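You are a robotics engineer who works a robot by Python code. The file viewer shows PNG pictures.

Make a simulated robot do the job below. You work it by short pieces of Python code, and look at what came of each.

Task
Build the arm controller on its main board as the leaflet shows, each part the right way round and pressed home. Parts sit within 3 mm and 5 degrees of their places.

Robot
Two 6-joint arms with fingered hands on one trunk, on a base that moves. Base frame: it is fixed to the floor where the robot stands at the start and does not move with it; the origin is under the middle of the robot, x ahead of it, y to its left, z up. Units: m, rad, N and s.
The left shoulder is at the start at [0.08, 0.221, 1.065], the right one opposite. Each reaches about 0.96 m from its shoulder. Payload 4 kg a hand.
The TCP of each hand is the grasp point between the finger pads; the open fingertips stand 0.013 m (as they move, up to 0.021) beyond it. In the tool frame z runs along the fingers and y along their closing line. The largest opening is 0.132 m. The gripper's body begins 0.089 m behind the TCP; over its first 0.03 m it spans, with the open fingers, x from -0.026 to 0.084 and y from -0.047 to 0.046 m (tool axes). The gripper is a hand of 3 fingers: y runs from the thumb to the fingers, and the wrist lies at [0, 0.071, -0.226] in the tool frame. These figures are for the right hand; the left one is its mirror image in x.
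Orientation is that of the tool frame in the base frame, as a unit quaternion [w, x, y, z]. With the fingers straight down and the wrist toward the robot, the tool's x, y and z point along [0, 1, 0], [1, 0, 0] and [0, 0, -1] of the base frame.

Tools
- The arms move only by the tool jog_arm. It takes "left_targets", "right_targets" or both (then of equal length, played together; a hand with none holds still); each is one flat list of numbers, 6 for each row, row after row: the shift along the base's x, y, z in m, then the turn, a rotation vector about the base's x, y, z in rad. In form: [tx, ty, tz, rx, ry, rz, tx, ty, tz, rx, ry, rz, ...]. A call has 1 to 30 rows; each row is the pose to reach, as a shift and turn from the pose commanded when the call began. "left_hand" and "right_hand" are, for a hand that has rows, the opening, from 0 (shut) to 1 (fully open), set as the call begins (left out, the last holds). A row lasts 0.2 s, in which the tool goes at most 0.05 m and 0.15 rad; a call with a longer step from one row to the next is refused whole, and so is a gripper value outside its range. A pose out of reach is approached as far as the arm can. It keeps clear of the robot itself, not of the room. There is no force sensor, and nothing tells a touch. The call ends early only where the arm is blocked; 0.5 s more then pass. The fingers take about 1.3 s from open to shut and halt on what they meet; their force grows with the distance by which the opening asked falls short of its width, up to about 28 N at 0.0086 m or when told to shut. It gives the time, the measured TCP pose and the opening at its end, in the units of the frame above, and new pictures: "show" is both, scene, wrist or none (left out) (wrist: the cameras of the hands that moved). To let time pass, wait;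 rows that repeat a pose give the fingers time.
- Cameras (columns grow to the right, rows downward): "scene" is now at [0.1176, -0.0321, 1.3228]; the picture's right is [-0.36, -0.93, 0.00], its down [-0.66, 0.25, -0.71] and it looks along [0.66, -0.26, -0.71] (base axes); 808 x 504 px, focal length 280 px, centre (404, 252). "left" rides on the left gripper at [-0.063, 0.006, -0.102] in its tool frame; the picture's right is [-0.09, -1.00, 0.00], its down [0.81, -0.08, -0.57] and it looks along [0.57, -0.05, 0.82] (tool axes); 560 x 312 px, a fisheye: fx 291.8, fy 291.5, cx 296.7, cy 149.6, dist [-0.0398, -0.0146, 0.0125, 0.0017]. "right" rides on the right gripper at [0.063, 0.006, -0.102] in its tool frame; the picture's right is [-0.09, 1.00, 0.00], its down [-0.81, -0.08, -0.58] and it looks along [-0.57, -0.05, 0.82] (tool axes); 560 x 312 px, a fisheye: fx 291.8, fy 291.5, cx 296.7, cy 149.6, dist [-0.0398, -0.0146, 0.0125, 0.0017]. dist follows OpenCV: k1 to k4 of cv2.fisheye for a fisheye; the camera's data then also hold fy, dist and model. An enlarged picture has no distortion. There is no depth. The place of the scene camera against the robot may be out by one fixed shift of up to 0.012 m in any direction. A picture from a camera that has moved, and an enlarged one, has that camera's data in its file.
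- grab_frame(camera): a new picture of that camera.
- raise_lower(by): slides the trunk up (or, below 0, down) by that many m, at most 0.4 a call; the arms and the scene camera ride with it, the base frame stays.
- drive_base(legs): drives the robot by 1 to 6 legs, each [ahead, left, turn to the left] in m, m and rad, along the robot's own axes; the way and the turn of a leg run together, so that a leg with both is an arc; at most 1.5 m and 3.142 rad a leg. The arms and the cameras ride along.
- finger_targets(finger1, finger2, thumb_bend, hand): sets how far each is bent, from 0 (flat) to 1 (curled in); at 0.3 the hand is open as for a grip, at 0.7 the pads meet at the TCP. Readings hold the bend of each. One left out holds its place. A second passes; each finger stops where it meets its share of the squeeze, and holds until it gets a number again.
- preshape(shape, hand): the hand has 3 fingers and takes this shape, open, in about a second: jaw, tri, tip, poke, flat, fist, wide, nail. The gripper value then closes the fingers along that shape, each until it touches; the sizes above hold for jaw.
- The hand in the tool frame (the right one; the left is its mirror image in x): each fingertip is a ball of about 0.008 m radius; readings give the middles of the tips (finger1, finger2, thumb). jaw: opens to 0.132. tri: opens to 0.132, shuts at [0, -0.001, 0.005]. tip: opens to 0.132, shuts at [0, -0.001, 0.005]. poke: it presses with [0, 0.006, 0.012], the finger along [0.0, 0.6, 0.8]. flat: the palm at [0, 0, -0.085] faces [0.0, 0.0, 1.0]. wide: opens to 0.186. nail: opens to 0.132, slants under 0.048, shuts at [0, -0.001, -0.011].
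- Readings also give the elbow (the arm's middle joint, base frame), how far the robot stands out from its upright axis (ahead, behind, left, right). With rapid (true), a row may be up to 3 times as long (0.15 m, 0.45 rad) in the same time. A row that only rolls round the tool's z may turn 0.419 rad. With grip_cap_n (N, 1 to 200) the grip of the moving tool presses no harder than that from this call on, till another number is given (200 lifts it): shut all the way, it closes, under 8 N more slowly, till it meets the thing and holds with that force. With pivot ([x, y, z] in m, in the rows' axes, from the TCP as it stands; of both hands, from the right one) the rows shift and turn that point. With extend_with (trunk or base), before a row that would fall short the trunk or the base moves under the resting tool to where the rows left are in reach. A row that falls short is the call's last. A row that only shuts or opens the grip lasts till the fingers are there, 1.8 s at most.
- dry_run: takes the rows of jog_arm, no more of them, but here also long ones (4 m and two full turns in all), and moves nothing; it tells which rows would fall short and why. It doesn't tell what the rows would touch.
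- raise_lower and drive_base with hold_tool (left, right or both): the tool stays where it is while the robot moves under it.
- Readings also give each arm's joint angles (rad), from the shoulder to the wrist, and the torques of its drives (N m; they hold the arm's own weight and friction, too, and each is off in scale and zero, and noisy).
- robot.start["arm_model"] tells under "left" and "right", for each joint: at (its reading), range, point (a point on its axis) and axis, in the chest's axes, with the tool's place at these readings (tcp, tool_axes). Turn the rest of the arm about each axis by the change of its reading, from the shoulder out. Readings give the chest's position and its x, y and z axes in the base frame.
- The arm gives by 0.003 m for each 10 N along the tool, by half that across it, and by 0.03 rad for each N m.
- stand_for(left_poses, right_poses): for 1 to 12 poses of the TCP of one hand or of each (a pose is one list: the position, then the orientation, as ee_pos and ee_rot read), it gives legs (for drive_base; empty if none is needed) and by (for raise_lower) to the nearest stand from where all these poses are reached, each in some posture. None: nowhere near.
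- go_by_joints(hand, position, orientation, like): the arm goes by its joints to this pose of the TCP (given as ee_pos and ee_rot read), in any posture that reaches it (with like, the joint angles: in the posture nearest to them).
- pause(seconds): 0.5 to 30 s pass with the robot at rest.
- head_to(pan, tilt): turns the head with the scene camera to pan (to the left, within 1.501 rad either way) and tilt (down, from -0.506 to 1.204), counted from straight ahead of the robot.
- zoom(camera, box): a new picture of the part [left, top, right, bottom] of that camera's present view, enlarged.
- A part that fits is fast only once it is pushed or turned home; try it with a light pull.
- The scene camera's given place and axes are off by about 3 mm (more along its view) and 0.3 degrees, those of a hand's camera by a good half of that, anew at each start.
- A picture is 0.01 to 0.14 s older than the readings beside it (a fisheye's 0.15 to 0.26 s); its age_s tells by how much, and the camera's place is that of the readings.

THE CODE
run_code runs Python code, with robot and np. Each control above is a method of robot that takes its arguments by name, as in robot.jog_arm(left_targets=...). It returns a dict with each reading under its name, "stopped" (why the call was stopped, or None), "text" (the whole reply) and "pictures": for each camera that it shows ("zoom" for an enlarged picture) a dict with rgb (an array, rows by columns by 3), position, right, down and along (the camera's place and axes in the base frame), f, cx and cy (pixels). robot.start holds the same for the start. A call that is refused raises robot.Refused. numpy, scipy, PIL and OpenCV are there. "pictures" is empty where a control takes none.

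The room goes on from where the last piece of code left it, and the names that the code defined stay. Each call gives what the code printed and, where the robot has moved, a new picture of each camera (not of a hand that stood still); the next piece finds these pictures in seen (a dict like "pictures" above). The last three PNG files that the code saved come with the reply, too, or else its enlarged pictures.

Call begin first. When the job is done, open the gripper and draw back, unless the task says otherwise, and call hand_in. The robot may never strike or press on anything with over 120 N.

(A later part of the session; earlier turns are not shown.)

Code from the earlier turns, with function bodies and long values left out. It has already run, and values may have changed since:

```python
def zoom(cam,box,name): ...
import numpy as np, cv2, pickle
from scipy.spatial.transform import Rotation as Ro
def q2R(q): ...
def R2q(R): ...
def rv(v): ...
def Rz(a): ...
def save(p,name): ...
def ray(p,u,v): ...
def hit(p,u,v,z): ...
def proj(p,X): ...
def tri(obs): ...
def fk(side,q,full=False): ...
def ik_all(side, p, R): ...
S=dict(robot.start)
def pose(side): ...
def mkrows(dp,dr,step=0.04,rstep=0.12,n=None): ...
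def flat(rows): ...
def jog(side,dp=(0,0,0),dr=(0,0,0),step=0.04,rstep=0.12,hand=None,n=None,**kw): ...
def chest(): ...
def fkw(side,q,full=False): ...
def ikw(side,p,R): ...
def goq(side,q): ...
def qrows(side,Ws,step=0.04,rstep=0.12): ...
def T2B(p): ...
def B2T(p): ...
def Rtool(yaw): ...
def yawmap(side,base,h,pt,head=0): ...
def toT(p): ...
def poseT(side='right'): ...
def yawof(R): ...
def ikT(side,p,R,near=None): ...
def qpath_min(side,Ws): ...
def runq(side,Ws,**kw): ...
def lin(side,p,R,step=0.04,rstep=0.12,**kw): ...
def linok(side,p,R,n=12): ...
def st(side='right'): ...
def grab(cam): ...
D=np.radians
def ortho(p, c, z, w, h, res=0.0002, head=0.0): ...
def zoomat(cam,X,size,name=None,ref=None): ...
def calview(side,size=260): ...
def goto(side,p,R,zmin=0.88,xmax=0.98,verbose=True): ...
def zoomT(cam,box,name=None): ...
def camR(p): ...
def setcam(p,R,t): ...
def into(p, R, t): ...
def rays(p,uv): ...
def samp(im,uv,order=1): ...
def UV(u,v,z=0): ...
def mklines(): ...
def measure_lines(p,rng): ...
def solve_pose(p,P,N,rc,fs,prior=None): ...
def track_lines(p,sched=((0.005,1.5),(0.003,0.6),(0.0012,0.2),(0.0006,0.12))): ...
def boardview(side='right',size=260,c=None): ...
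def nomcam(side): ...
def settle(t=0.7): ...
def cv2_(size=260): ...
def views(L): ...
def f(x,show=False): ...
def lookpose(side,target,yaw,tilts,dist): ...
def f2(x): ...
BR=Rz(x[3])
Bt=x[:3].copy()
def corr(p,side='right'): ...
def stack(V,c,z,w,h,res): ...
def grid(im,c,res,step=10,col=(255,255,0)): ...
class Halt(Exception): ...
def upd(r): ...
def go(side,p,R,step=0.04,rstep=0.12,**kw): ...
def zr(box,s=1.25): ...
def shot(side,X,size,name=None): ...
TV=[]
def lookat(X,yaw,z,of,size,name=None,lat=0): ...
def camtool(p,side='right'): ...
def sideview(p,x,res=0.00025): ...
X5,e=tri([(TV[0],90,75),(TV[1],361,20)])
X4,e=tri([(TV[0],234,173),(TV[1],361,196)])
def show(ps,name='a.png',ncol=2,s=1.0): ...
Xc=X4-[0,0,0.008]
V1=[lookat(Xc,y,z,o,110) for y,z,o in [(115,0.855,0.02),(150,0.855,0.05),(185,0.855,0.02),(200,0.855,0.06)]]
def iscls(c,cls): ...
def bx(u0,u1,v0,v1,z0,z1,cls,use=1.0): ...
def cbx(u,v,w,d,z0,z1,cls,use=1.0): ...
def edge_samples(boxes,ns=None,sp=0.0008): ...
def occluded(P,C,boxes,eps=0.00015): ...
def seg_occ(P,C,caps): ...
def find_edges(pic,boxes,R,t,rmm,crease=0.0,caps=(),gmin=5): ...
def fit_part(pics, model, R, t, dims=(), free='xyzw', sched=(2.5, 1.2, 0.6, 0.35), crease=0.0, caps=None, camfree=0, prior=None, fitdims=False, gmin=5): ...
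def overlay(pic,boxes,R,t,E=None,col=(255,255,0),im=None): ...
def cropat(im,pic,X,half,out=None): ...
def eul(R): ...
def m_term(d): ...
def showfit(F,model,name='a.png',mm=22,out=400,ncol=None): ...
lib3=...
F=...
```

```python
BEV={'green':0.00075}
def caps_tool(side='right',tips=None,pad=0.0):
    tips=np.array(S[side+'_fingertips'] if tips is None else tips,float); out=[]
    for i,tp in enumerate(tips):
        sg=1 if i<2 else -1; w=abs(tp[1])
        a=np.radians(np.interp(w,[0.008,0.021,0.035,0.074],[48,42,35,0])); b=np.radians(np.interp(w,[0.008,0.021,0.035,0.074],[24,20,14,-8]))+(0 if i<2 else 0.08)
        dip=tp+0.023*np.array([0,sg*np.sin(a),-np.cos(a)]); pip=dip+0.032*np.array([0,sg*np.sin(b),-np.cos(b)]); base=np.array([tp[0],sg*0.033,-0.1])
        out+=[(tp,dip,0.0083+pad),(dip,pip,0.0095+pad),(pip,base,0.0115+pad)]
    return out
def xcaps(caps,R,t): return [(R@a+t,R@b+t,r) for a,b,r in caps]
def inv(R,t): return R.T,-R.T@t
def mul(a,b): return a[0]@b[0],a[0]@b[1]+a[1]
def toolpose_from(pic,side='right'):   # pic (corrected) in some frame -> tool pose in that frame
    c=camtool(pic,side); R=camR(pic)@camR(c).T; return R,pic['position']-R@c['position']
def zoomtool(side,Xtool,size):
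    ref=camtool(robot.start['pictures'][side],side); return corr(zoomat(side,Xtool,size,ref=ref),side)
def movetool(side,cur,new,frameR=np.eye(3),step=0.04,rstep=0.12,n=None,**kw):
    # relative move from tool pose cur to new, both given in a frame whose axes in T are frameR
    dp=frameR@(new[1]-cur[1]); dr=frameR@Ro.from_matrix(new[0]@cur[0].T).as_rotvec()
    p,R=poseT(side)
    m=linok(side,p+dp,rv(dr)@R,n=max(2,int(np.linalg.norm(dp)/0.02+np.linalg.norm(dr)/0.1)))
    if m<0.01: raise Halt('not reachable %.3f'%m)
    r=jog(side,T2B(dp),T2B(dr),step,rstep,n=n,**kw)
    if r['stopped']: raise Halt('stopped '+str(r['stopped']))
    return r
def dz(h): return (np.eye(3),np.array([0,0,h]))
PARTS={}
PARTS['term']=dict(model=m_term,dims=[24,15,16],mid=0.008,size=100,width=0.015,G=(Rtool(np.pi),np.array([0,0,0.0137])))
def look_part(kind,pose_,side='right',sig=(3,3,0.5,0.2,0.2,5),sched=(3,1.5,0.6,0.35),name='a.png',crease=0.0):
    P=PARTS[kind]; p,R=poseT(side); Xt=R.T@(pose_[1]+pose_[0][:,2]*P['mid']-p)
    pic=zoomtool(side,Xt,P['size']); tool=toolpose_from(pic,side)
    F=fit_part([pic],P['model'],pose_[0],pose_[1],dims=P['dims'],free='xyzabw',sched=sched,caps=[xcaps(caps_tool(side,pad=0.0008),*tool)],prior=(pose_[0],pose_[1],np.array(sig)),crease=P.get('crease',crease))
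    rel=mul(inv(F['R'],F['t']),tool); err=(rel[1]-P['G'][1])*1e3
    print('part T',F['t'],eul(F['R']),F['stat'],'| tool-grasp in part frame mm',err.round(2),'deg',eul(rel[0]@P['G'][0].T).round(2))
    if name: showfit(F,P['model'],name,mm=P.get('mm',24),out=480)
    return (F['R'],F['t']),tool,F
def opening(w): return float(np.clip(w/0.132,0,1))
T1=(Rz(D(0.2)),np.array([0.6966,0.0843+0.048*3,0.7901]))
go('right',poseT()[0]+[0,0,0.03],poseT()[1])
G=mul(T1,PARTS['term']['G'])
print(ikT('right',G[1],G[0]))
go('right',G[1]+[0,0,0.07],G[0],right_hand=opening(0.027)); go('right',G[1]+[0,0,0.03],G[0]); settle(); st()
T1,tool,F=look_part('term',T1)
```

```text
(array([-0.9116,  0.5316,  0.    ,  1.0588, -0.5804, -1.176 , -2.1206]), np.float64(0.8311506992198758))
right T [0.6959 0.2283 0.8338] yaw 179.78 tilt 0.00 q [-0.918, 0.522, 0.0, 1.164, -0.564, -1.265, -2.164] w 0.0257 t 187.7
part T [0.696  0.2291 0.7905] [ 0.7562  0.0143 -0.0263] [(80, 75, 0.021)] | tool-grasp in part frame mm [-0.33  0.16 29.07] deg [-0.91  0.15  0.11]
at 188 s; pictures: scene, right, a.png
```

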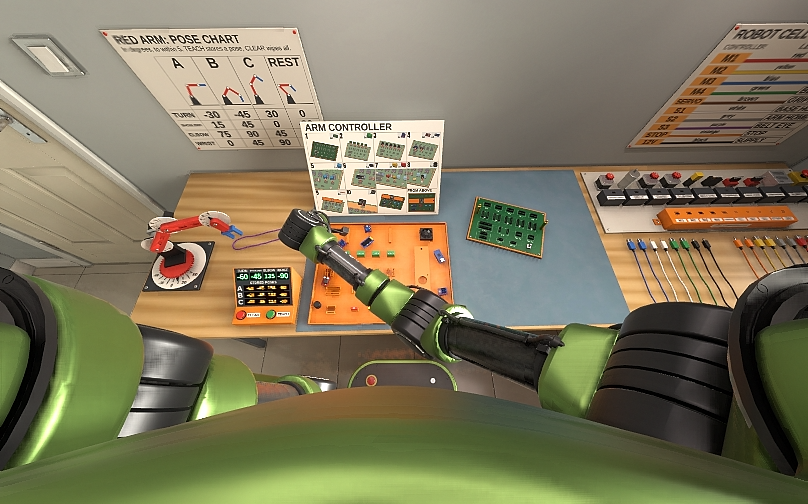

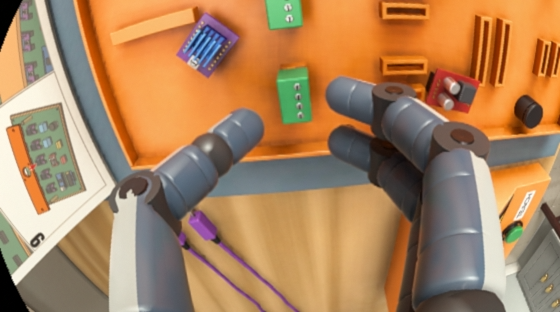

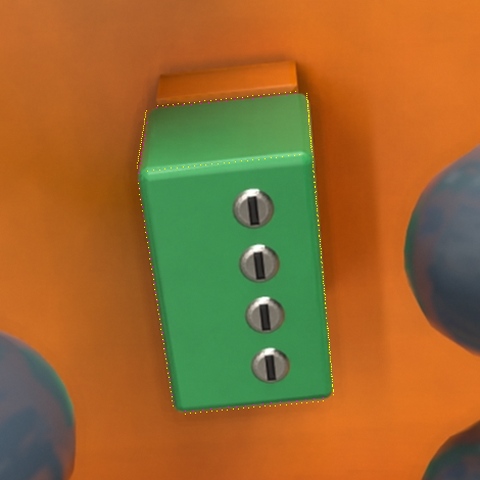

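```python
lib3=lib3.replace("sil=((d1>0.08)&(d2<-0.02))|((d2>0.08)&(d1<-0.02))","sil=(d1*d2<0)").replace("inw=np.where((d1>d2)[:,None],-N2,-N1)","inw=-nsil")
open('lib3.py','w').write(lib3); exec(lib3)
T1,tool,F=look_part('term',T1,name=None)
def flatpose(P): return (Rz(np.radians(eul(P[0])[0])),P[1])
G=mul(flatpose(T1),PARTS['term']['G'])
movetool('right',tool,G,step=0.01); settle(); st()
T1,tool,F=look_part('term',T1)
print(S['right_fingertips'],S['right_joint torques'])
```

```text
part T [0.696  0.229  0.7908] [ 0.5513  0.1099 -0.0334] [(126, 122, 0.03)] | tool-grasp in part frame mm [-0.34  0.28 28.77] deg [-0.71  0.05  0.11]
right T [0.6963 0.2276 0.8041] yaw -179.14 tilt 0.26 q [-0.918, 0.522, 0.0, 1.08, -0.581, -1.185, -2.133] w 0.0257 t 189.5
part T [0.6956 0.2285 0.7904] [ 0.3793  0.0811 -0.0343] [(126, 111, 0.037)] | tool-grasp in part frame mm [ 0.37  0.43 -0.1 ] deg [ 0.37 -0.41 -0.17]
[[0.0123, 0.0211, 0.0051], [-0.012, 0.0204, 0.0054], [-0.0001, -0.0214, 0.0044]] [0.19, 14.18, -0.19, 6.23, -0.47, 0.36, 0.06]
at 189 s; pictures: scene, right, a.png
```

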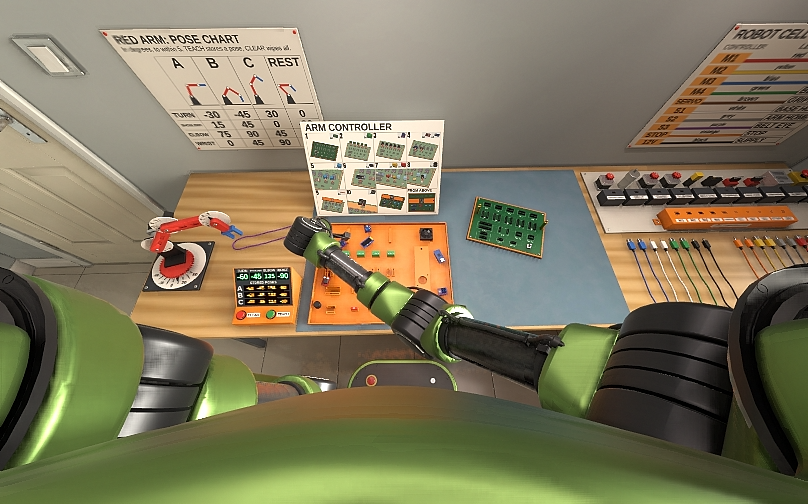

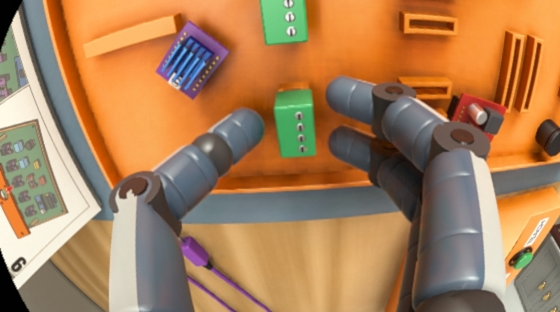

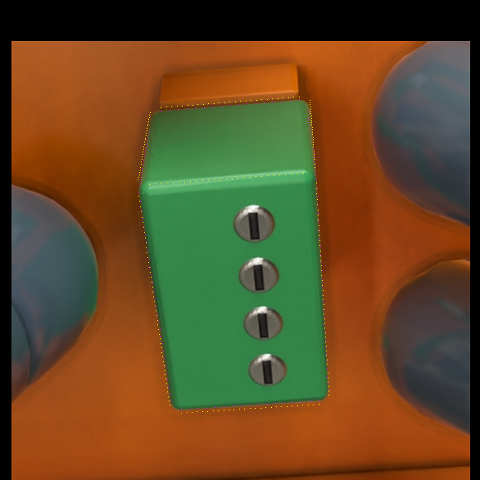

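```python
def grip(side='right',N=15,o=0.0):
    r=jog(side,hand=o,grip_cap_n=N); settle(0.8); print('grip w',S[side+'_grip_width'],S[side+'_fingertips'])
grip(N=15); st()
T1g,tool,F=look_part('term',T1,sig=(3,3,0.7,3,3,5),sched=(2,1,0.5,0.3))
H=mul(inv(*tool),T1g); print(H[1]*1e3)
```

```text
grip w 0.0119 [[0.0122, 0.014, 0.0052], [-0.0123, 0.0137, 0.0055], [0.0, -0.0128, 0.0027]]
right T [0.6961 0.2275 0.8041] yaw -179.14 tilt 0.26 q [-0.918, 0.52, 0.0, 1.082, -0.581, -1.185, -2.133] w 0.0119 t 191.5
part T [0.6953 0.2284 0.7911] [ 0.7404 -3.3346 -1.4386] [(114, 100, 0.03)] | tool-grasp in part frame mm [ 1.28  0.01 -0.84] deg [0.08 3.   1.22]
[ 0.2884  0.6002 12.9085]
at 191 s; pictures: scene, right, a.png
```

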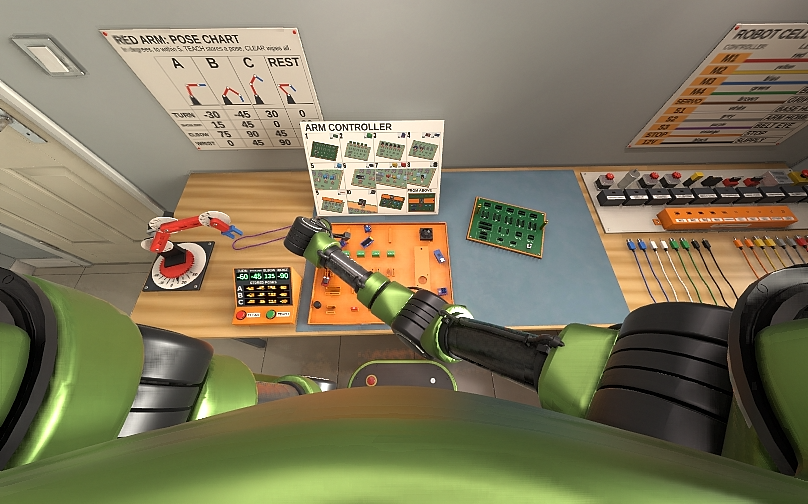

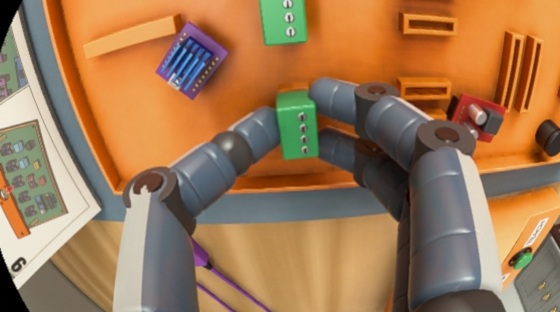

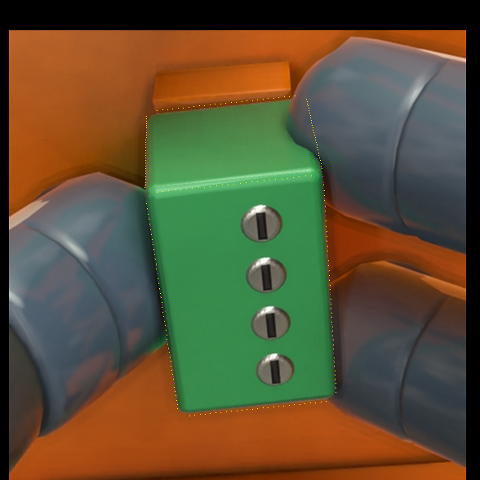

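```python
def inhand(kind,H,side='right',sig=(1.5,1.5,1.0,4,4,4),sched=(2,1,0.5,0.3),name='a.png',verbose=True):
    P=PARTS[kind]; raw=zoomtool(side,H[1]+H[0][:,2]*P['mid'],P['size']); pic=camtool(raw,side)
    F=fit_part([pic],P['model'],H[0],H[1],dims=P['dims'],free='xyzabw',sched=sched,caps=[caps_tool(side,pad=0.0005)],prior=(H[0],H[1],np.array(sig,float)),crease=P.get('crease',0))
    e=np.degrees(Ro.from_matrix(F['R']@P['G'][0]).as_rotvec())
    if verbose: print('in hand mm',(F['t']*1e3).round(2),'rot(tool axes)',e.round(2),'sd',F['sd'].round(2),F['stat'])
    if name: showfit(F,P['model'],name,mm=P.get('mm',24),out=480)
    return (F['R'],F['t']),F
jog('right',[0,0,0.012],step=0.003); settle(); H,F=inhand('term',H,name='b.png')
jog('right',[0,0,0.05],step=0.02); settle(); H,F=inhand('term',H); st(); print(S['right_fingertips'])
```

```text
in hand mm [ 0.47  0.63 12.36] rot(tool axes) [ 2.96  1.02 -0.12] sd [0.28 0.13 0.25 0.53 2.29 0.29] [(116, 108, 0.018)]
in hand mm [ 0.3   0.24 12.89] rot(tool axes) [ 1.64  0.39 -0.33] sd [0.25 0.14 0.26 0.52 1.93 0.27] [(115, 110, 0.031)]
right T [0.6945 0.2269 0.8669] yaw -179.14 tilt 0.26 q [-0.92, 0.524, 0.0, 1.257, -0.55, -1.337, -2.232] w 0.0107 t 195.1
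[[0.0117, 0.0136, 0.0051], [-0.0123, 0.0137, 0.0055], [0.0009, -0.013, 0.0049]]
at 195 s; pictures: scene, right, b.png, a.png
```

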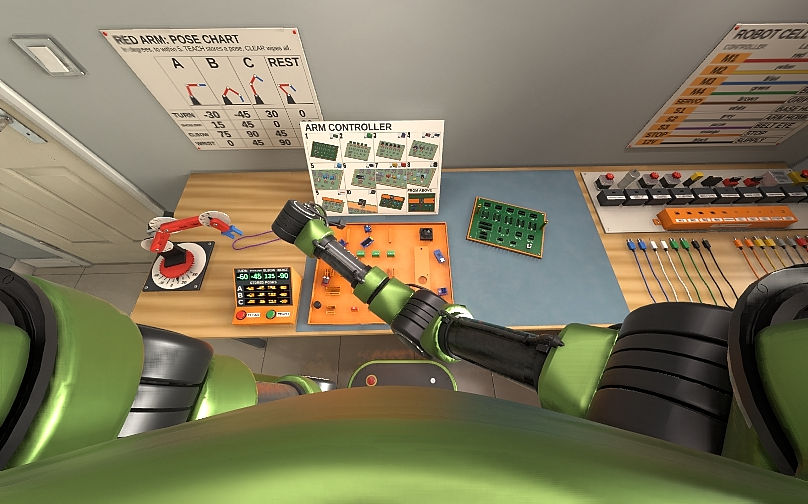

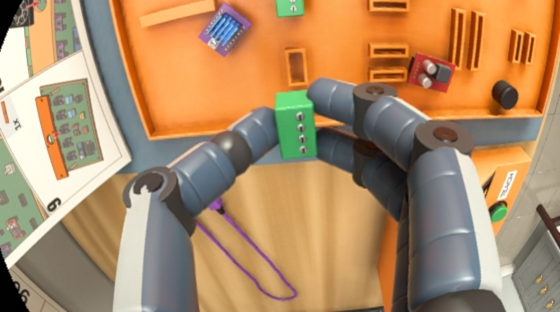

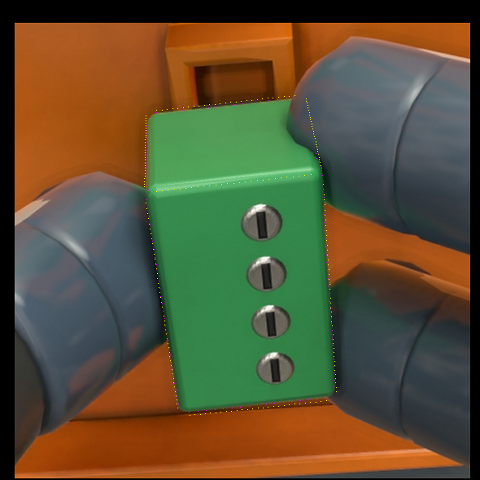

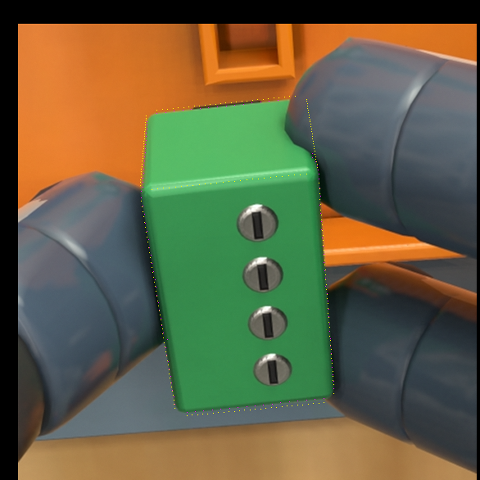

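```python
def find_disc(pic,X,rad,cls):
    uv=proj(pic,X); r=rad*pic['f']/((X-pic['position'])@pic['along']); im=pic['rgb'].astype(np.float32); H_,W_=im.shape[:2]
    for it in range(3):
        x0,y0=int(uv[0]-1.5*r),int(uv[1]-1.5*r); n=int(3*r)+2
        if x0<0 or y0<0 or x0+n>W_ or y0+n>H_: return None
        c=im[y0:y0+n,x0:x0+n]; yy,xx=np.mgrid[y0:y0+n,x0:x0+n]
        sat=(c[...,1]-0.5*(c[...,0]+c[...,2]))/(c[...,1]+10); dd=np.hypot(xx-uv[0],yy-uv[1]); bg=np.percentile(sat[dd<1.45*r],80)
        m=((sat<0.55*bg)&(dd<1.35*r)).astype(np.uint8)
        nl,lab,stt,cen=cv2.connectedComponentsWithStats(m)
        if nl<2: return None
        k=1+stt[1:,4].argmax(); cnt=cv2.findContours((lab==k).astype(np.uint8),cv2.RETR_EXTERNAL,cv2.CHAIN_APPROX_NONE)[0][0]
        M=cv2.moments(cv2.convexHull(cnt))
        if M['m00']<0.3*np.pi*r*r: return None
        uv=np.array([x0+M['m10']/M['m00'],y0+M['m01']/M['m00']])
    return uv
F0=fit_part(V1,m_term,np.eye(3),np.array([0.6966,0.0843,0.7901]),dims=[24,15,16],camfree=0.5); print(F0['stat'])
for u in(-7.5,-2.5,2.5,7.5):
    X=F0['R']@UV(u,-2,16.3)+F0['t']; ob=[(p,*find_disc(p,X,0.0017,'green')) for p in F0['pics']]; Y,e=tri(ob); print(F0['R'].T@(Y-F0['t'])*1e3,np.array(e)*1e3)
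```

```text
[(126, 83, 0.035), (126, 84, 0.037), (126, 124, 0.028), (126, 85, 0.057)]
[-2.0123  7.6564 16.1475] [0.0533 0.0088 0.0417 0.081 ]
[-1.9999  2.4888 16.1771] [0.056  0.0142 0.035  0.0648]
[-1.9886 -2.5457 16.1446] [0.0445 0.0112 0.0395 0.0551]
[-1.9742 -7.7041 16.1452] [0.0445 0.028  0.0311 0.0552]
at 195 s; pictures: none, as the robot has not moved
```

```python
lib3=lib3.replace("        def un(x):","""        DS=[]
        for i,p in enumerate(pp):
            for Xd,rad in (getattr(model,'discs',[]) if rmm<1.3 else []):
                q=find_disc(p,R@Xd+t,rad,None)
                if q is not None: DS.append((i,Xd,q,p['f']/np.linalg.norm(p['position']-t)*1e-3))
        def un(x):""").replace("                if camfree: o.append","""                for i,Xd,q,pm in DS:
                    e=(proj(pics[i],R1@Xd+t1-s[i]*1e-3)-q)/pm; o.append(e/0.05/np.sqrt(1+(e@e)/0.15**2))
                if camfree: o.append""")
open('lib3.py','w').write(lib3); exec(lib3)
m_term.discs=[(UV(u,-2,16.15),0.0017) for u in(-7.62,-2.54,2.54,7.62)]
H,F=inhand('term',H,name=None)
INST=[]   # installed parts: (kind, pose in board)
def boardcam(side='right',size=312,c=None,sched=((0.003,1.0),(0.002,0.4),(0.001,0.15),(0.0006,0.08)),name=None):
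    global BR,Bt
    ref=nomcam(side); z=corr(zoomat(side,Bt if c is None else BR@c+Bt,size,name,ref=ref),side)
    pb,idx,res=track_lines(into(z,BR,Bt),sched)
    Rb=camR(z)@camR(pb).T; tb=z['position']-Rb@pb['position']
    print('board: n',len(idx),'inl',int((np.abs(res)<0.1).sum()),'res %.3f'%np.median(np.abs(res)),'shift mm',((tb-Bt)*1e3).round(1),'rot',eul(Rb@BR.T).round(2))
    return pb,(Rb,tb)
def slot(u,v,z=8): return (np.eye(3),UV(u,v,z))
def tool_for(target,H,h=0): return mul(mul(dz(h),target),inv(*H))
TG=slot(-80,62)
Tt=mul((BR,Bt),tool_for(TG,H,0.03)); print(Tt[1],ikT('right',Tt[1],Tt[0]))
p,R=poseT(); go('right',[p[0],p[1],0.90],R); go('right',[0.70,-0.1,0.90],Rtool(D(165))); go('right',[Tt[1][0],Tt[1][1],0.90],Tt[0]); go('right',Tt[1],Tt[0],step=0.02); settle(); st()
pb,_=boardcam(c=UV(-80,30),name='b.png')
H,F=inhand('term',H)
tool=toolpose_from(pb); PB=mul(tool,H); rel=mul(inv(*TG),PB); print('part-target',rel[1]*1e3,eul(rel[0]))
```

```text
in hand mm [-0.11  0.2  13.11] rot(tool axes) [ 1.76 -2.55 -0.4 ] sd [0.24 0.14 0.25 0.52 1.73 0.25] [(115, 111, 0.039)]
[ 0.892  -0.2998  0.8447] (array([ 0.0898,  0.5017,  0.    ,  1.2304, -0.1877, -1.0848, -2.9103]), np.float64(0.09162377493025975))
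right T [ 0.8907 -0.2983  0.8444] yaw 162.12 tilt 2.98 q [0.086, 0.485, 0.0, 1.264, -0.197, -1.098, -2.902] w 0.0106 t 202.2
board: n 472 inl 462 res 0.013 shift mm [ 0.2 -0.6  0.2] rot [ 0.02 -0.05 -0.07]
in hand mm [ 0.03  0.   12.98] rot(tool axes) [ 1.85 -0.79 -0.42] sd [0.16 0.12 0.22 0.42 0.27 0.17] [(115, 109, 0.025)]
part-target [-1.2362  1.1445 30.0909] [-0.2284 -0.5024 -1.8557]
at 202 s; pictures: scene, right, b.png, a.png
```

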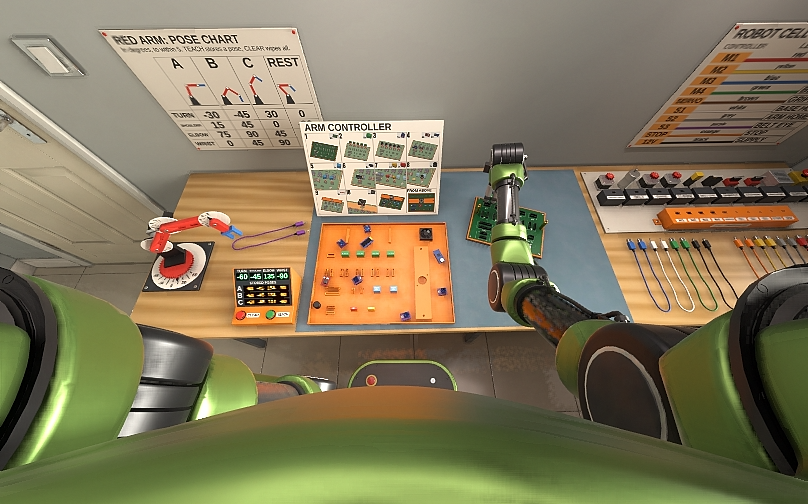

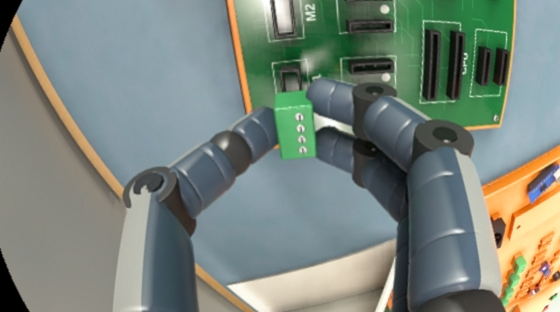

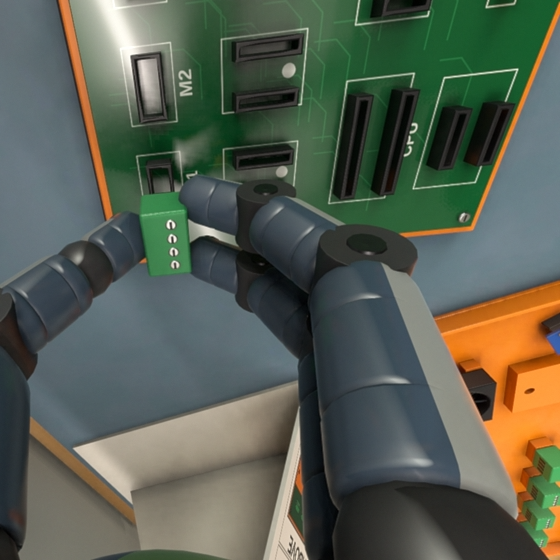

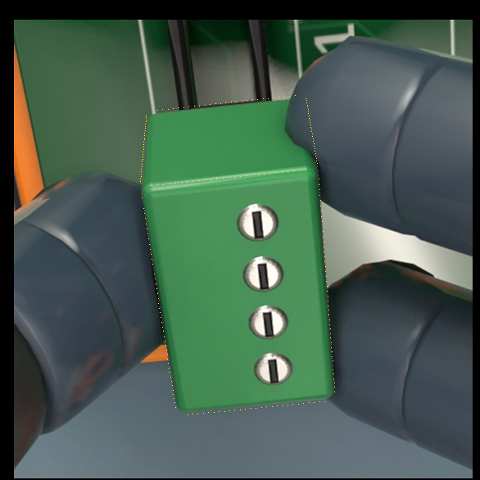

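```python
def measure(kind,name='a.png',size=240,c=None,side='right',sig=(1.5,1.5,1.0,4,4,4),sched=(2,1,0.5,0.3)):
    global H,tool,PB,rel,BR,Bt,PBcam
    if c is None: c=TG[1]*[0.6,1,0]+np.array([0,-0.02,0])
    pb,(Rb,tb)=boardcam(side,size,c,name='b.png' if name=='both' else None); PBcam=pb
    H,F=inhand(kind,H,side,sig=sig,sched=sched,name='a.png' if name else None)
    tool=toolpose_from(pb,side); PB=mul(tool,H); rel=mul(inv(*TG),PB); e=eul(rel[0])
    tip=rel[1]+rel[0]@np.array([0,0,-0.006])
    print('>> seat err (v,-u,z) mm',(rel[1]*1e3).round(2),'plug tip',(tip[:2]*1e3).round(2),'yaw,pitch,roll',e.round(2),'| tool z %.2f'%(tool[1][2]*1e3))
    return rel
def align(h,side='right',step=0.01,**kw):
    new=tool_for(TG,H,h); movetool(side,tool,new,BR,step=step,rstep=0.05,**kw); settle()
align(0.014); measure('term',None)
align(0.009); measure('term','both'); st(); print(S['right_joint torques'])
```

```text
board: n 232 inl 231 res 0.007 shift mm [ 0.7 -0.6 -0.5] rot [ 0.06 -0.   -0.07]
in hand mm [-0.24 -0.07 13.18] rot(tool axes) [ 1.8  -2.49 -0.63] sd [0.25 0.14 0.25 0.52 1.8  0.24] [(115, 110, 0.042)]
>> seat err (v,-u,z) mm [ 0.31  1.13 14.33] plug tip [0.28 1.31] yaw,pitch,roll [0.54 0.2  1.72] | tool z 35.51
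board: n 229 inl 229 res 0.007 shift mm [ 0.1 -0.4 -0.1] rot [ 0.    0.06 -0.08]
in hand mm [ 0.09 -0.18 12.95] rot(tool axes) [ 2.22 -0.45 -0.53] sd [0.16 0.14 0.22 0.49 0.29 0.17] [(115, 100, 0.03)]
>> seat err (v,-u,z) mm [-0.28 -0.96  9.7 ] plug tip [-0.22 -1.14] yaw,pitch,roll [-0.01 -0.59 -1.79] | tool z 30.63
right T [ 0.8911 -0.3017  0.8245] yaw 162.28 tilt 2.77 q [0.093, 0.487, 0.0, 1.203, -0.19, -1.042, -2.899] w 0.0106 t 205.8
[-0.42, 14.68, 0.1, 6.18, -0.1, 0.69, 0.04]
at 206 s; pictures: scene, right, b.png, a.png
```

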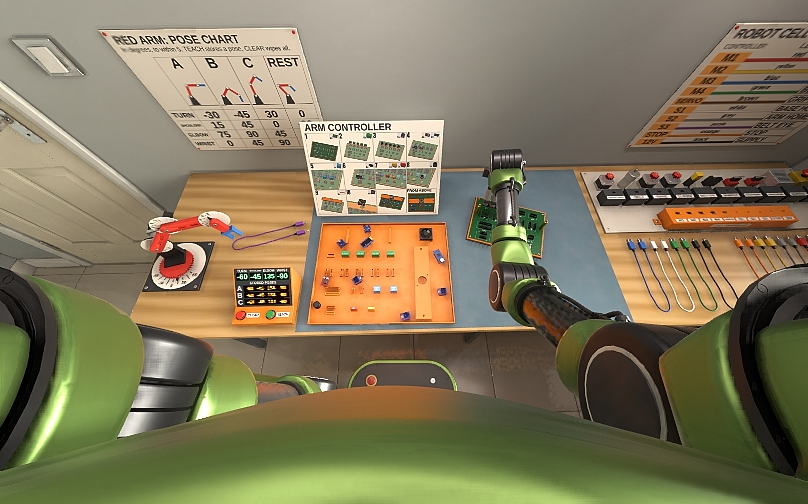

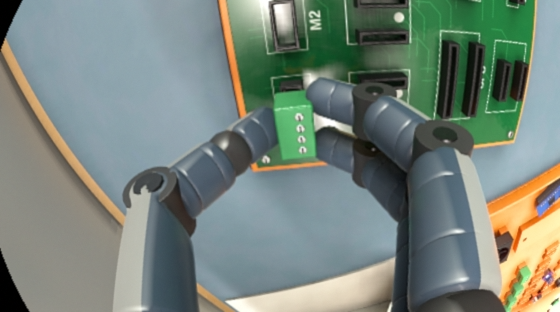

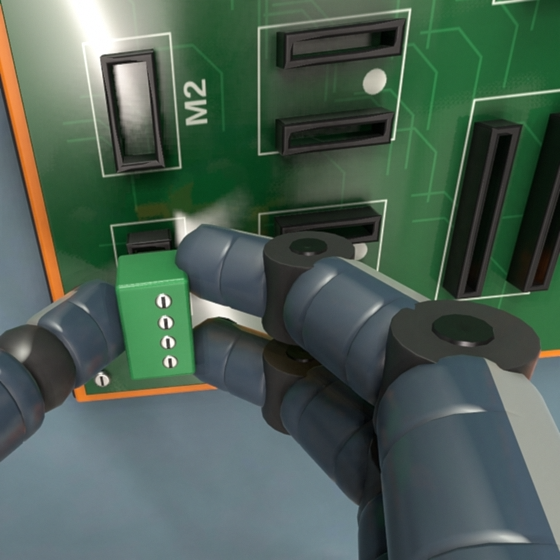

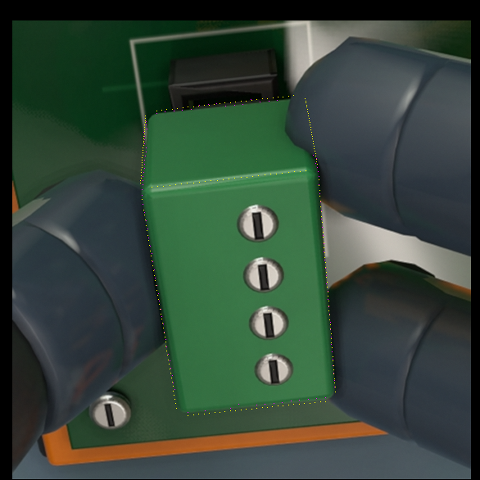

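```python
lib3=lib3.replace("if rmm<1.3 else []","if rmm<2.1 else []").replace("o.append(e/0.05/np.sqrt(1+(e@e)/0.15**2))","o.append(e/0.05*dw[(i,tuple(Xd))])").replace("            def F(x):","""            R1,t1,d,s=un(x); dw={(i,tuple(Xd)):1/np.sqrt(1+np.sum(((proj(pics[i],R1@Xd+t1-s[i]*1e-3)-q)/pm)**2)/(rmm*0.5)**2) for i,Xd,q,pm in DS}
            def F(x):""")
open('lib3.py','w').write(lib3); exec(lib3)
measure('term',None)
for i in range(3):
    align(0.009); measure('term',None)
```

```text
board: n 228 inl 228 res 0.007 shift mm [ 0.1 -0.4 -0.1] rot [ 0.    0.06 -0.08]
in hand mm [ 0.11 -0.17 12.97] rot(tool axes) [ 2.14 -0.45 -0.54] sd [0.18 0.13 0.23 0.48 0.29 0.17] [(116, 102, 0.031)]
>> seat err (v,-u,z) mm [-0.28 -0.98  9.67] plug tip [-0.23 -1.16] yaw,pitch,roll [-0.   -0.51 -1.79] | tool z 30.63
board: n 224 inl 224 res 0.006 shift mm [0.1 1.1 1.6] rot [0.   0.01 0.06]
in hand mm [ 0.06 -0.13 13.01] rot(tool axes) [ 1.98 -0.55 -0.55] sd [0.16 0.13 0.22 0.47 0.27 0.17] [(115, 105, 0.03)]
>> seat err (v,-u,z) mm [0.14 0.55 8.47] plug tip [0.11 0.56] yaw,pitch,roll [-0.03  0.3   0.06] | tool z 29.48
board: n 232 inl 232 res 0.007 shift mm [0.5 0.  1.3] rot [-0.03  0.05 -0.05]
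in hand mm [ 0.05 -0.11 13.03] rot(tool axes) [ 1.86 -0.57 -0.54] sd [0.16 0.13 0.22 0.48 0.28 0.18] [(115, 101, 0.033)]
>> seat err (v,-u,z) mm [0.12 0.21 8.66] plug tip [0.12 0.23] yaw,pitch,roll [-0.02 -0.01  0.18] | tool z 29.69
board: n 239 inl 239 res 0.007 shift mm [0.9 0.1 0.3] rot [ 0.01  0.01 -0.04]
in hand mm [ 0.09 -0.07 13.02] rot(tool axes) [ 1.74 -0.49 -0.54] sd [0.17 0.13 0.23 0.45 0.29 0.17] [(115, 100, 0.033)]
>> seat err (v,-u,z) mm [ 0.31 -0.82  9.74] plug tip [ 0.3  -0.86] yaw,pitch,roll [-0.03  0.04 -0.41] | tool z 30.75
at 210 s; pictures: scene, 266_zoom.png, 269_zoom.png, 270_zoom.png
```

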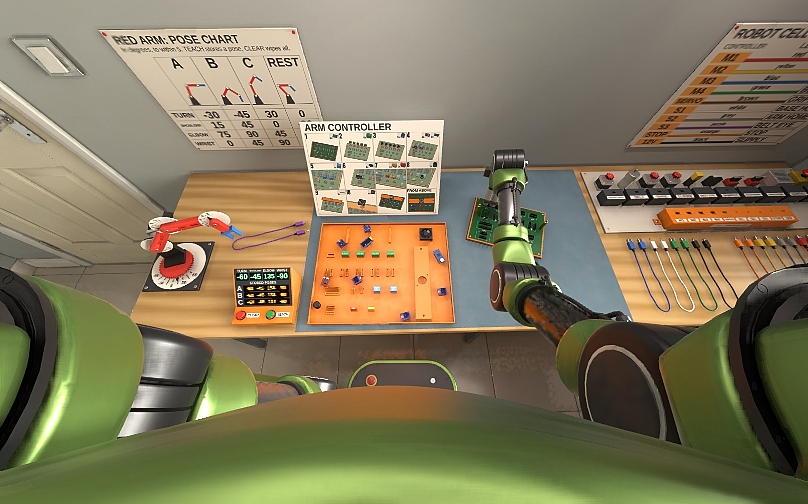

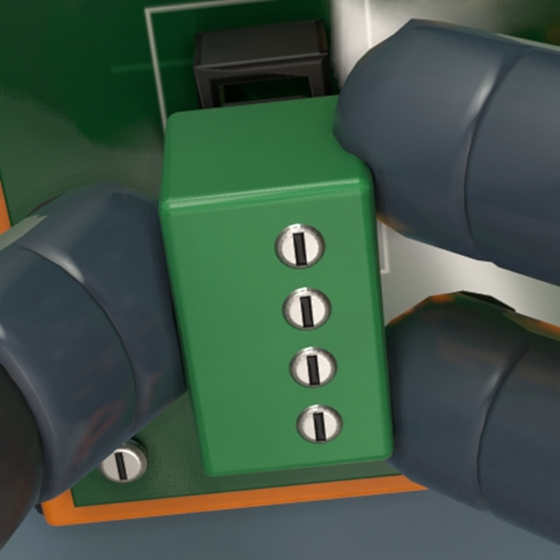

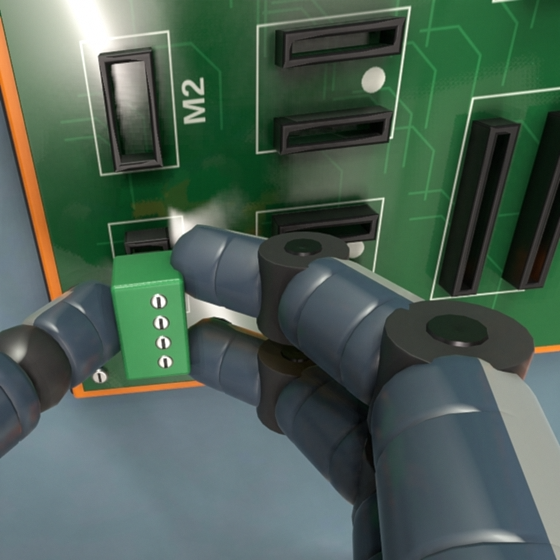

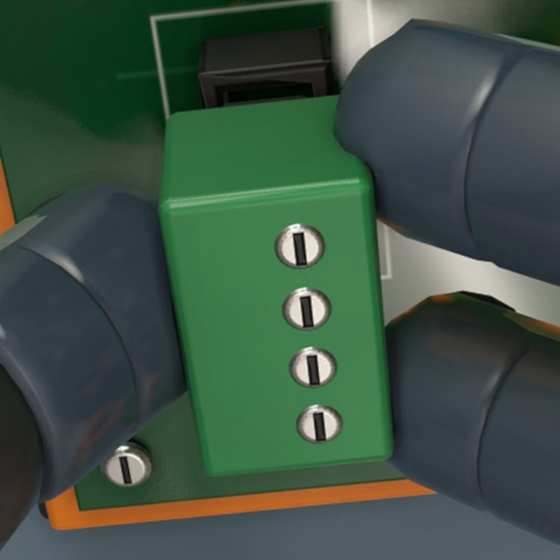

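```python
import io,contextlib
def quiet(f,*a,**k):
    with contextlib.redirect_stdout(io.StringIO()): return f(*a,**k)
def where():
    pb,_=quiet(boardcam,'right',240,TG[1]*[0.6,1,0]+np.array([0,-0.02,0]),((0.002,0.4),(0.0006,0.08))); t=toolpose_from(pb); r=mul(inv(*TG),mul(t,H)); return r[1]*1e3,eul(r[0])
def nudge(d,side='right',n=1,t=0.7):
    r=jog(side,T2B(BR@np.array(d)*1e-3),n=n); settle(t); return r
last=where()
for d in [(0,0,4),(0,0,0),(0,0.3,0),(0,0.3,0),(0,0.3,0),(0,-0.3,0),(0,-0.3,0),(0,0,-1),(0,0,-1),(0.3,0,0),(-0.3,0,0),(0,0,-1)]:
    nudge(d); w=where(); print(d,(w[0]-last[0]).round(2),(w[1]-last[1]).round(2),'now',w[0].round(2)); last=w
```

```text
(0, 0, 4) [-0.17  0.32  3.52] [ 0.   -0.01  0.  ] now [ 0.13 -0.51 13.26]
(0, 0, 0) [-0.11  0.03 -0.03] [-0.   -0.    0.01] now [ 0.02 -0.48 13.23]
(0, 0.3, 0) [0.   0.   0.01] [-0. -0. -0.] now [ 0.03 -0.47 13.24]
(0, 0.3, 0) [-0.44  1.11  0.16] [ 0.    0.01 -0.  ] now [-0.41  0.64 13.4 ]
(0, 0.3, 0) [0.02 0.   0.03] [-0.  0. -0.] now [-0.39  0.64 13.43]
(0, -0.3, 0) [ 0.01 -0.02  0.01] [-0.   -0.01  0.  ] now [-0.38  0.62 13.44]
(0, -0.3, 0) [ 0.17 -0.78  0.18] [-0.   -0.01  0.01] now [-0.21 -0.15 13.62]
(0, 0, -1) [-0.19  0.13 -0.89] [ 0.    0.01 -0.01] now [-0.4  -0.03 12.73]
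(0, 0, -1) [-0.05 -0.41 -1.56] [ 0.    0.01 -0.01] now [-0.45 -0.44 11.18]
(0.3, 0, 0) [0.8  0.43 0.17] [ 0.   -0.    0.01] now [ 0.34 -0.01 11.34]
(-0.3, 0, 0) [-0.03 -0.01 -0.02] [-0. -0.  0.] now [ 0.31 -0.02 11.32]
(0, 0, -1) [-0.16  0.16 -0.89] [-0.  0. -0.] now [ 0.15  0.14 10.43]
at 223 s; pictures: scene, 302_zoom.png, 305_zoom.png, 308_zoom.png
```

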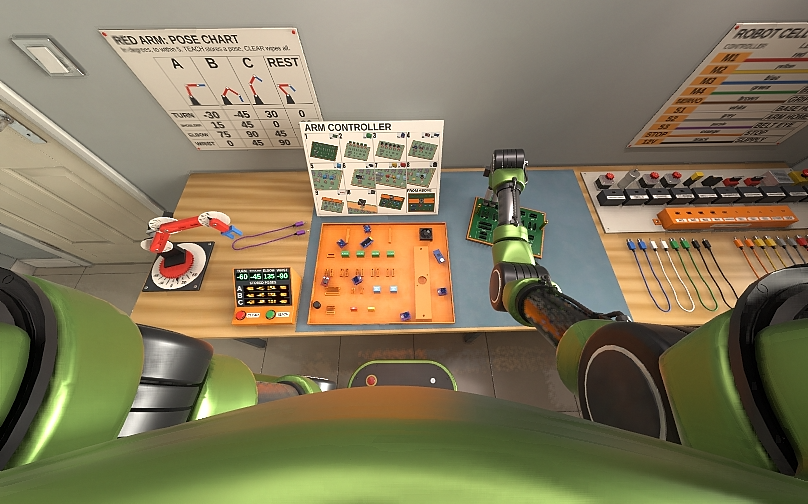

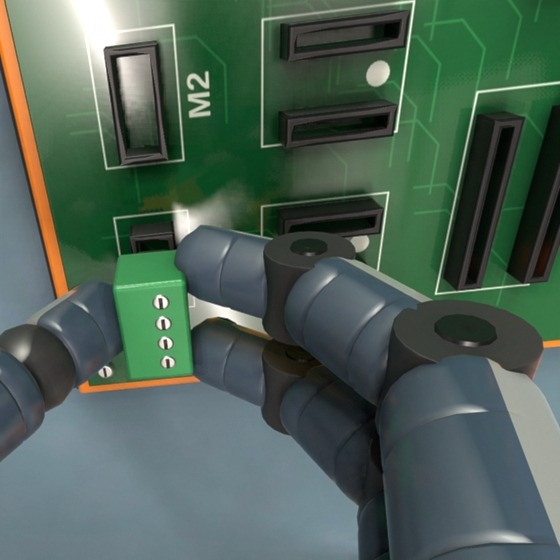

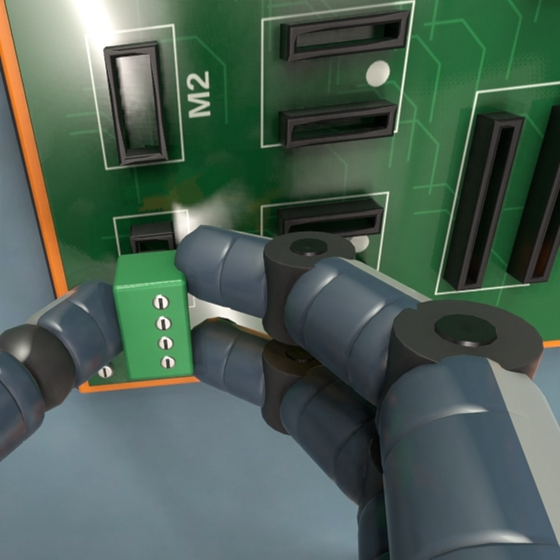

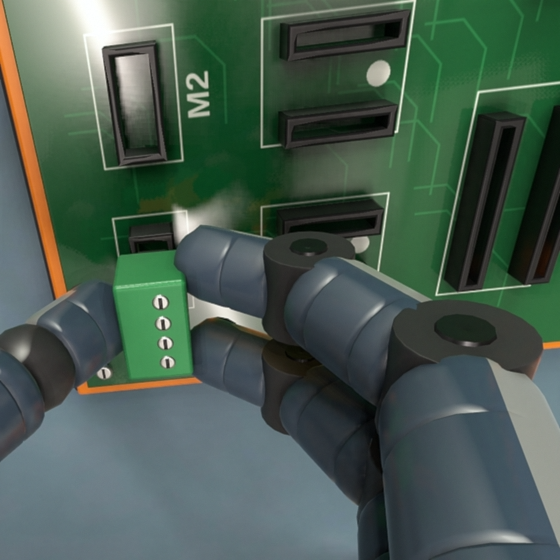

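```python
def tq(side='right'): return np.array(S[side+'_joint torques'])
def fz(dtau,side='right'):
    q=np.array(S[side+'_joint angles']); p0=fkw(side,q)[0]; J=np.stack([(fkw(side,q+1e-4*e)[0]-p0)/1e-4 for e in np.eye(7)],1)
    return B2T(np.linalg.lstsq(J.T[[0,1,3,4,5]],-dtau[[0,1,3,4,5]],rcond=None)[0]).round(1)
t0=tq()
nudge((0.1,0.1,-6),n=3); measure('term'); print(fz(tq()-t0)); st()
```

```text
board: n 227 inl 227 res 0.007 shift mm [0.1 0.4 1.3] rot [-0.01 -0.01 -0.01]
in hand mm [ 0.01 -0.22 12.93] rot(tool axes) [-0.18 -0.17 -0.43] sd [0.15 0.07 0.22 0.26 0.26 0.17] [(99, 91, 0.026)]
>> seat err (v,-u,z) mm [ 0.32 -0.03  5.32] plug tip [ 0.12 -0.1 ] yaw,pitch,roll [-0.16  1.93 -0.7 ] | tool z 26.25
[-1.1  1.   1.8]
right T [ 0.8929 -0.3017  0.8198] yaw 162.29 tilt 2.04 q [0.101, 0.487, 0.0, 1.189, -0.162, -1.025, -2.904] w 0.0105 t 224.2
at 224 s; pictures: scene, right, a.png
```

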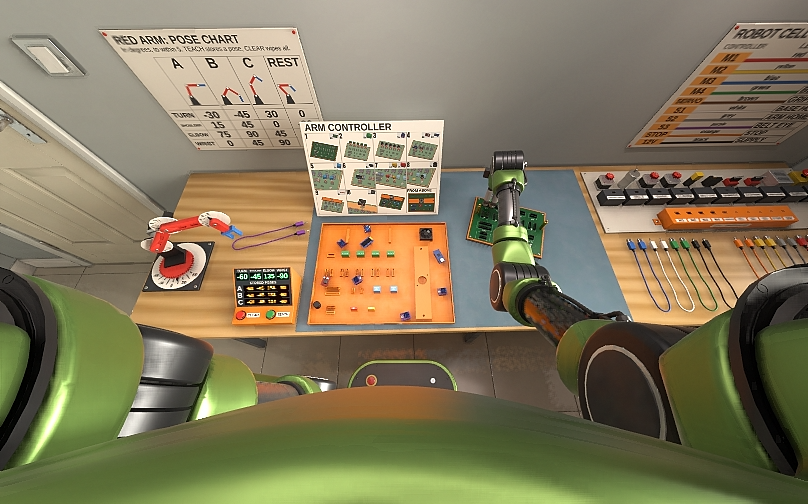

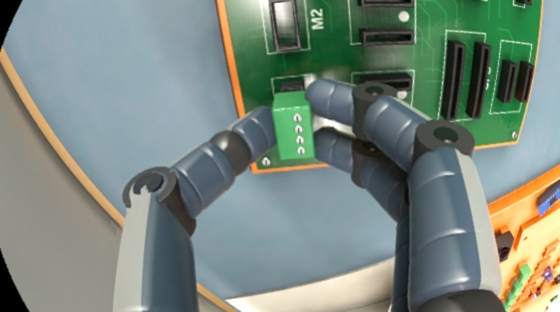

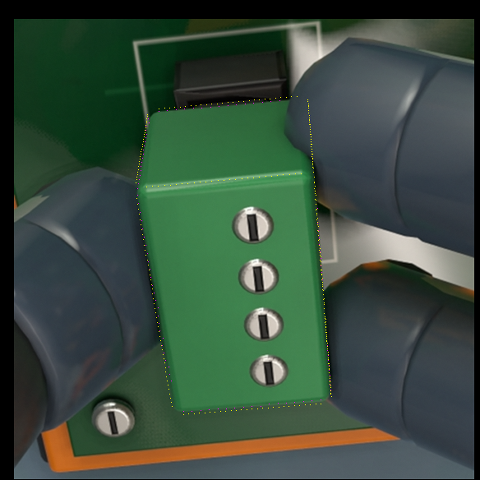

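```python
for i in range(2):
    nudge((0,0,-2),n=2); measure('term'); print(fz(tq()-t0), S['right_fingertips'])
```

```text
board: n 229 inl 229 res 0.007 shift mm [0.5 0.3 0.3] rot [-0.04  0.05  0.01]
in hand mm [ 0.22 -0.21 12.58] rot(tool axes) [ 0.17  0.5  -0.38] sd [0.15 0.13 0.21 0.46 0.26 0.17] [(115, 104, 0.025)]
>> seat err (v,-u,z) mm [ 0.32 -0.09  4.55] plug tip [ 0.16 -0.24] yaw,pitch,roll [-0.21  1.54 -1.42] | tool z 25.12
[-0.1 -0.8  2.8] [[0.0122, 0.0131, 0.0047], [-0.0121, 0.0126, 0.0049], [-0.0004, -0.0147, 0.0044]]
board: n 229 inl 227 res 0.007 shift mm [-0.5 -0.5  1.3] rot [-0.04  0.07 -0.06]
in hand mm [ 0.16 -0.08 12.31] rot(tool axes) [ 0.07  0.2  -0.36] sd [0.15 0.13 0.21 0.46 0.26 0.18] [(114, 105, 0.025)]
>> seat err (v,-u,z) mm [ 0.38 -0.16  4.03] plug tip [ 0.21 -0.27] yaw,pitch,roll [-0.22  1.63 -1.1 ] | tool z 24.34
[-2.9  1.1  5.7] [[0.0122, 0.0131, 0.0047], [-0.0121, 0.0126, 0.0049], [-0.0005, -0.0132, 0.0046]]
at 227 s; pictures: scene, a.png
```

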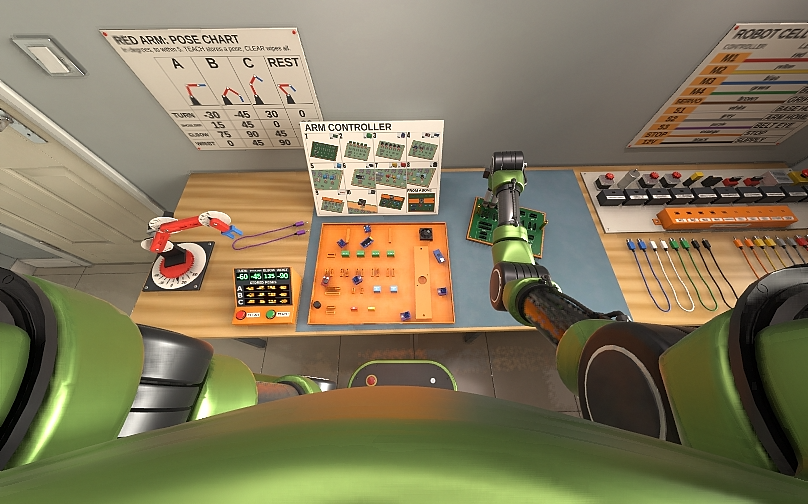

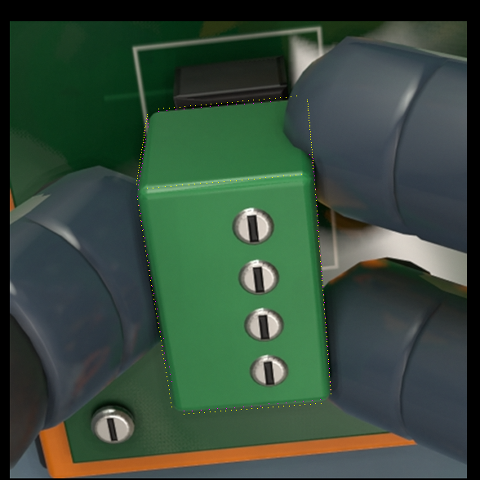

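```python
for i in range(2):
    nudge((0,0,-2),n=2); measure('term'); print(fz(tq()-t0), S['right_fingertips'])
```

```text
board: n 233 inl 233 res 0.007 shift mm [-0.3 -0.   0.1] rot [ 0.04  0.02 -0.08]
in hand mm [ 0.35 -0.01 12.09] rot(tool axes) [ 0.82  1.26 -0.2 ] sd [0.15 0.13 0.21 0.47 0.26 0.17] [(116, 104, 0.026)]
>> seat err (v,-u,z) mm [0.33 0.06 3.56] plug tip [ 0.24 -0.17] yaw,pitch,roll [-0.36  0.85 -2.21] | tool z 23.64
[-2.1  0.8  7.4] [[0.0118, 0.013, 0.0058], [-0.0121, 0.0126, 0.0049], [-0.0005, -0.0132, 0.0046]]
board: n 218 inl 218 res 0.007 shift mm [-0.3  1.4 -0.6] rot [-0.03  0.02 -0.03]
in hand mm [ 0.36  0.23 11.81] rot(tool axes) [ 1.08  1.62 -0.24] sd [0.15 0.13 0.21 0.47 0.26 0.17] [(116, 106, 0.025)]
>> seat err (v,-u,z) mm [0.32 0.19 3.23] plug tip [ 0.26 -0.08] yaw,pitch,roll [-0.3   0.59 -2.59] | tool z 23.02
[-3.7  1.8  9.5] [[0.0118, 0.013, 0.0058], [-0.0121, 0.0126, 0.0049], [-0.0005, -0.0132, 0.0046]]
at 230 s; pictures: scene, a.png
```

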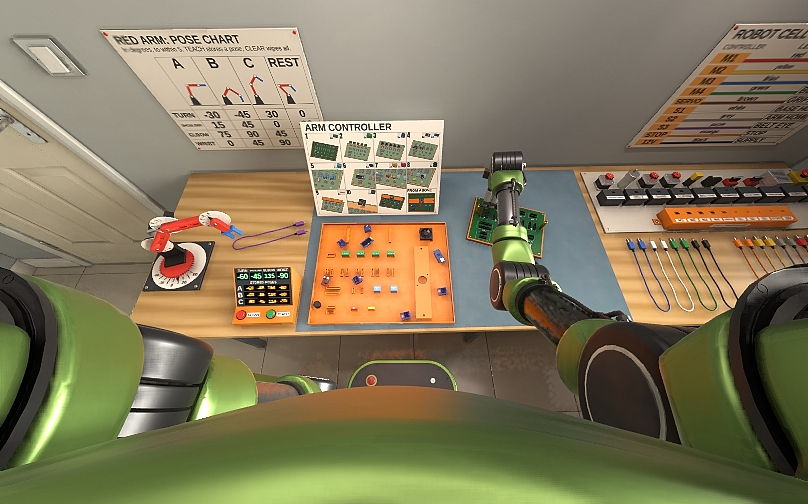

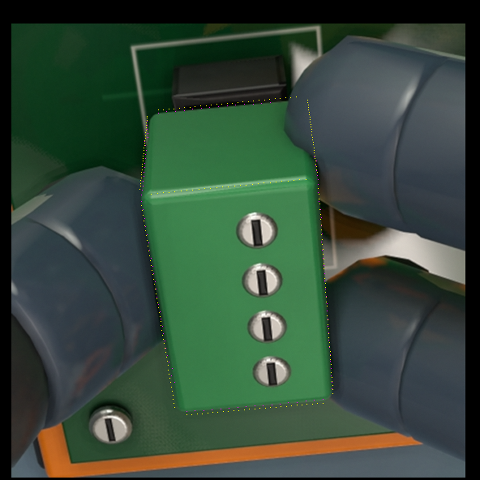

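```python
nudge((0,0,5.5),n=3); measure('term'); print(fz(tq()-t0), S['right_fingertips'])
```

```text
board: n 227 inl 227 res 0.007 shift mm [-0.3  1.4 -0.7] rot [-0.03  0.01 -0.04]
in hand mm [ 0.19 -0.07 12.52] rot(tool axes) [ 1.84  1.26 -0.39] sd [0.16 0.13 0.21 0.47 0.27 0.17] [(115, 105, 0.025)]
>> seat err (v,-u,z) mm [0.32 0.19 3.12] plug tip [ 0.33 -0.04] yaw,pitch,roll [-0.12 -0.08 -2.19] | tool z 23.63
[0.2 2.4 1.5] [[0.0118, 0.013, 0.0058], [-0.0121, 0.0126, 0.0049], [-0.0005, -0.0132, 0.0046]]
at 231 s; pictures: scene, a.png
```

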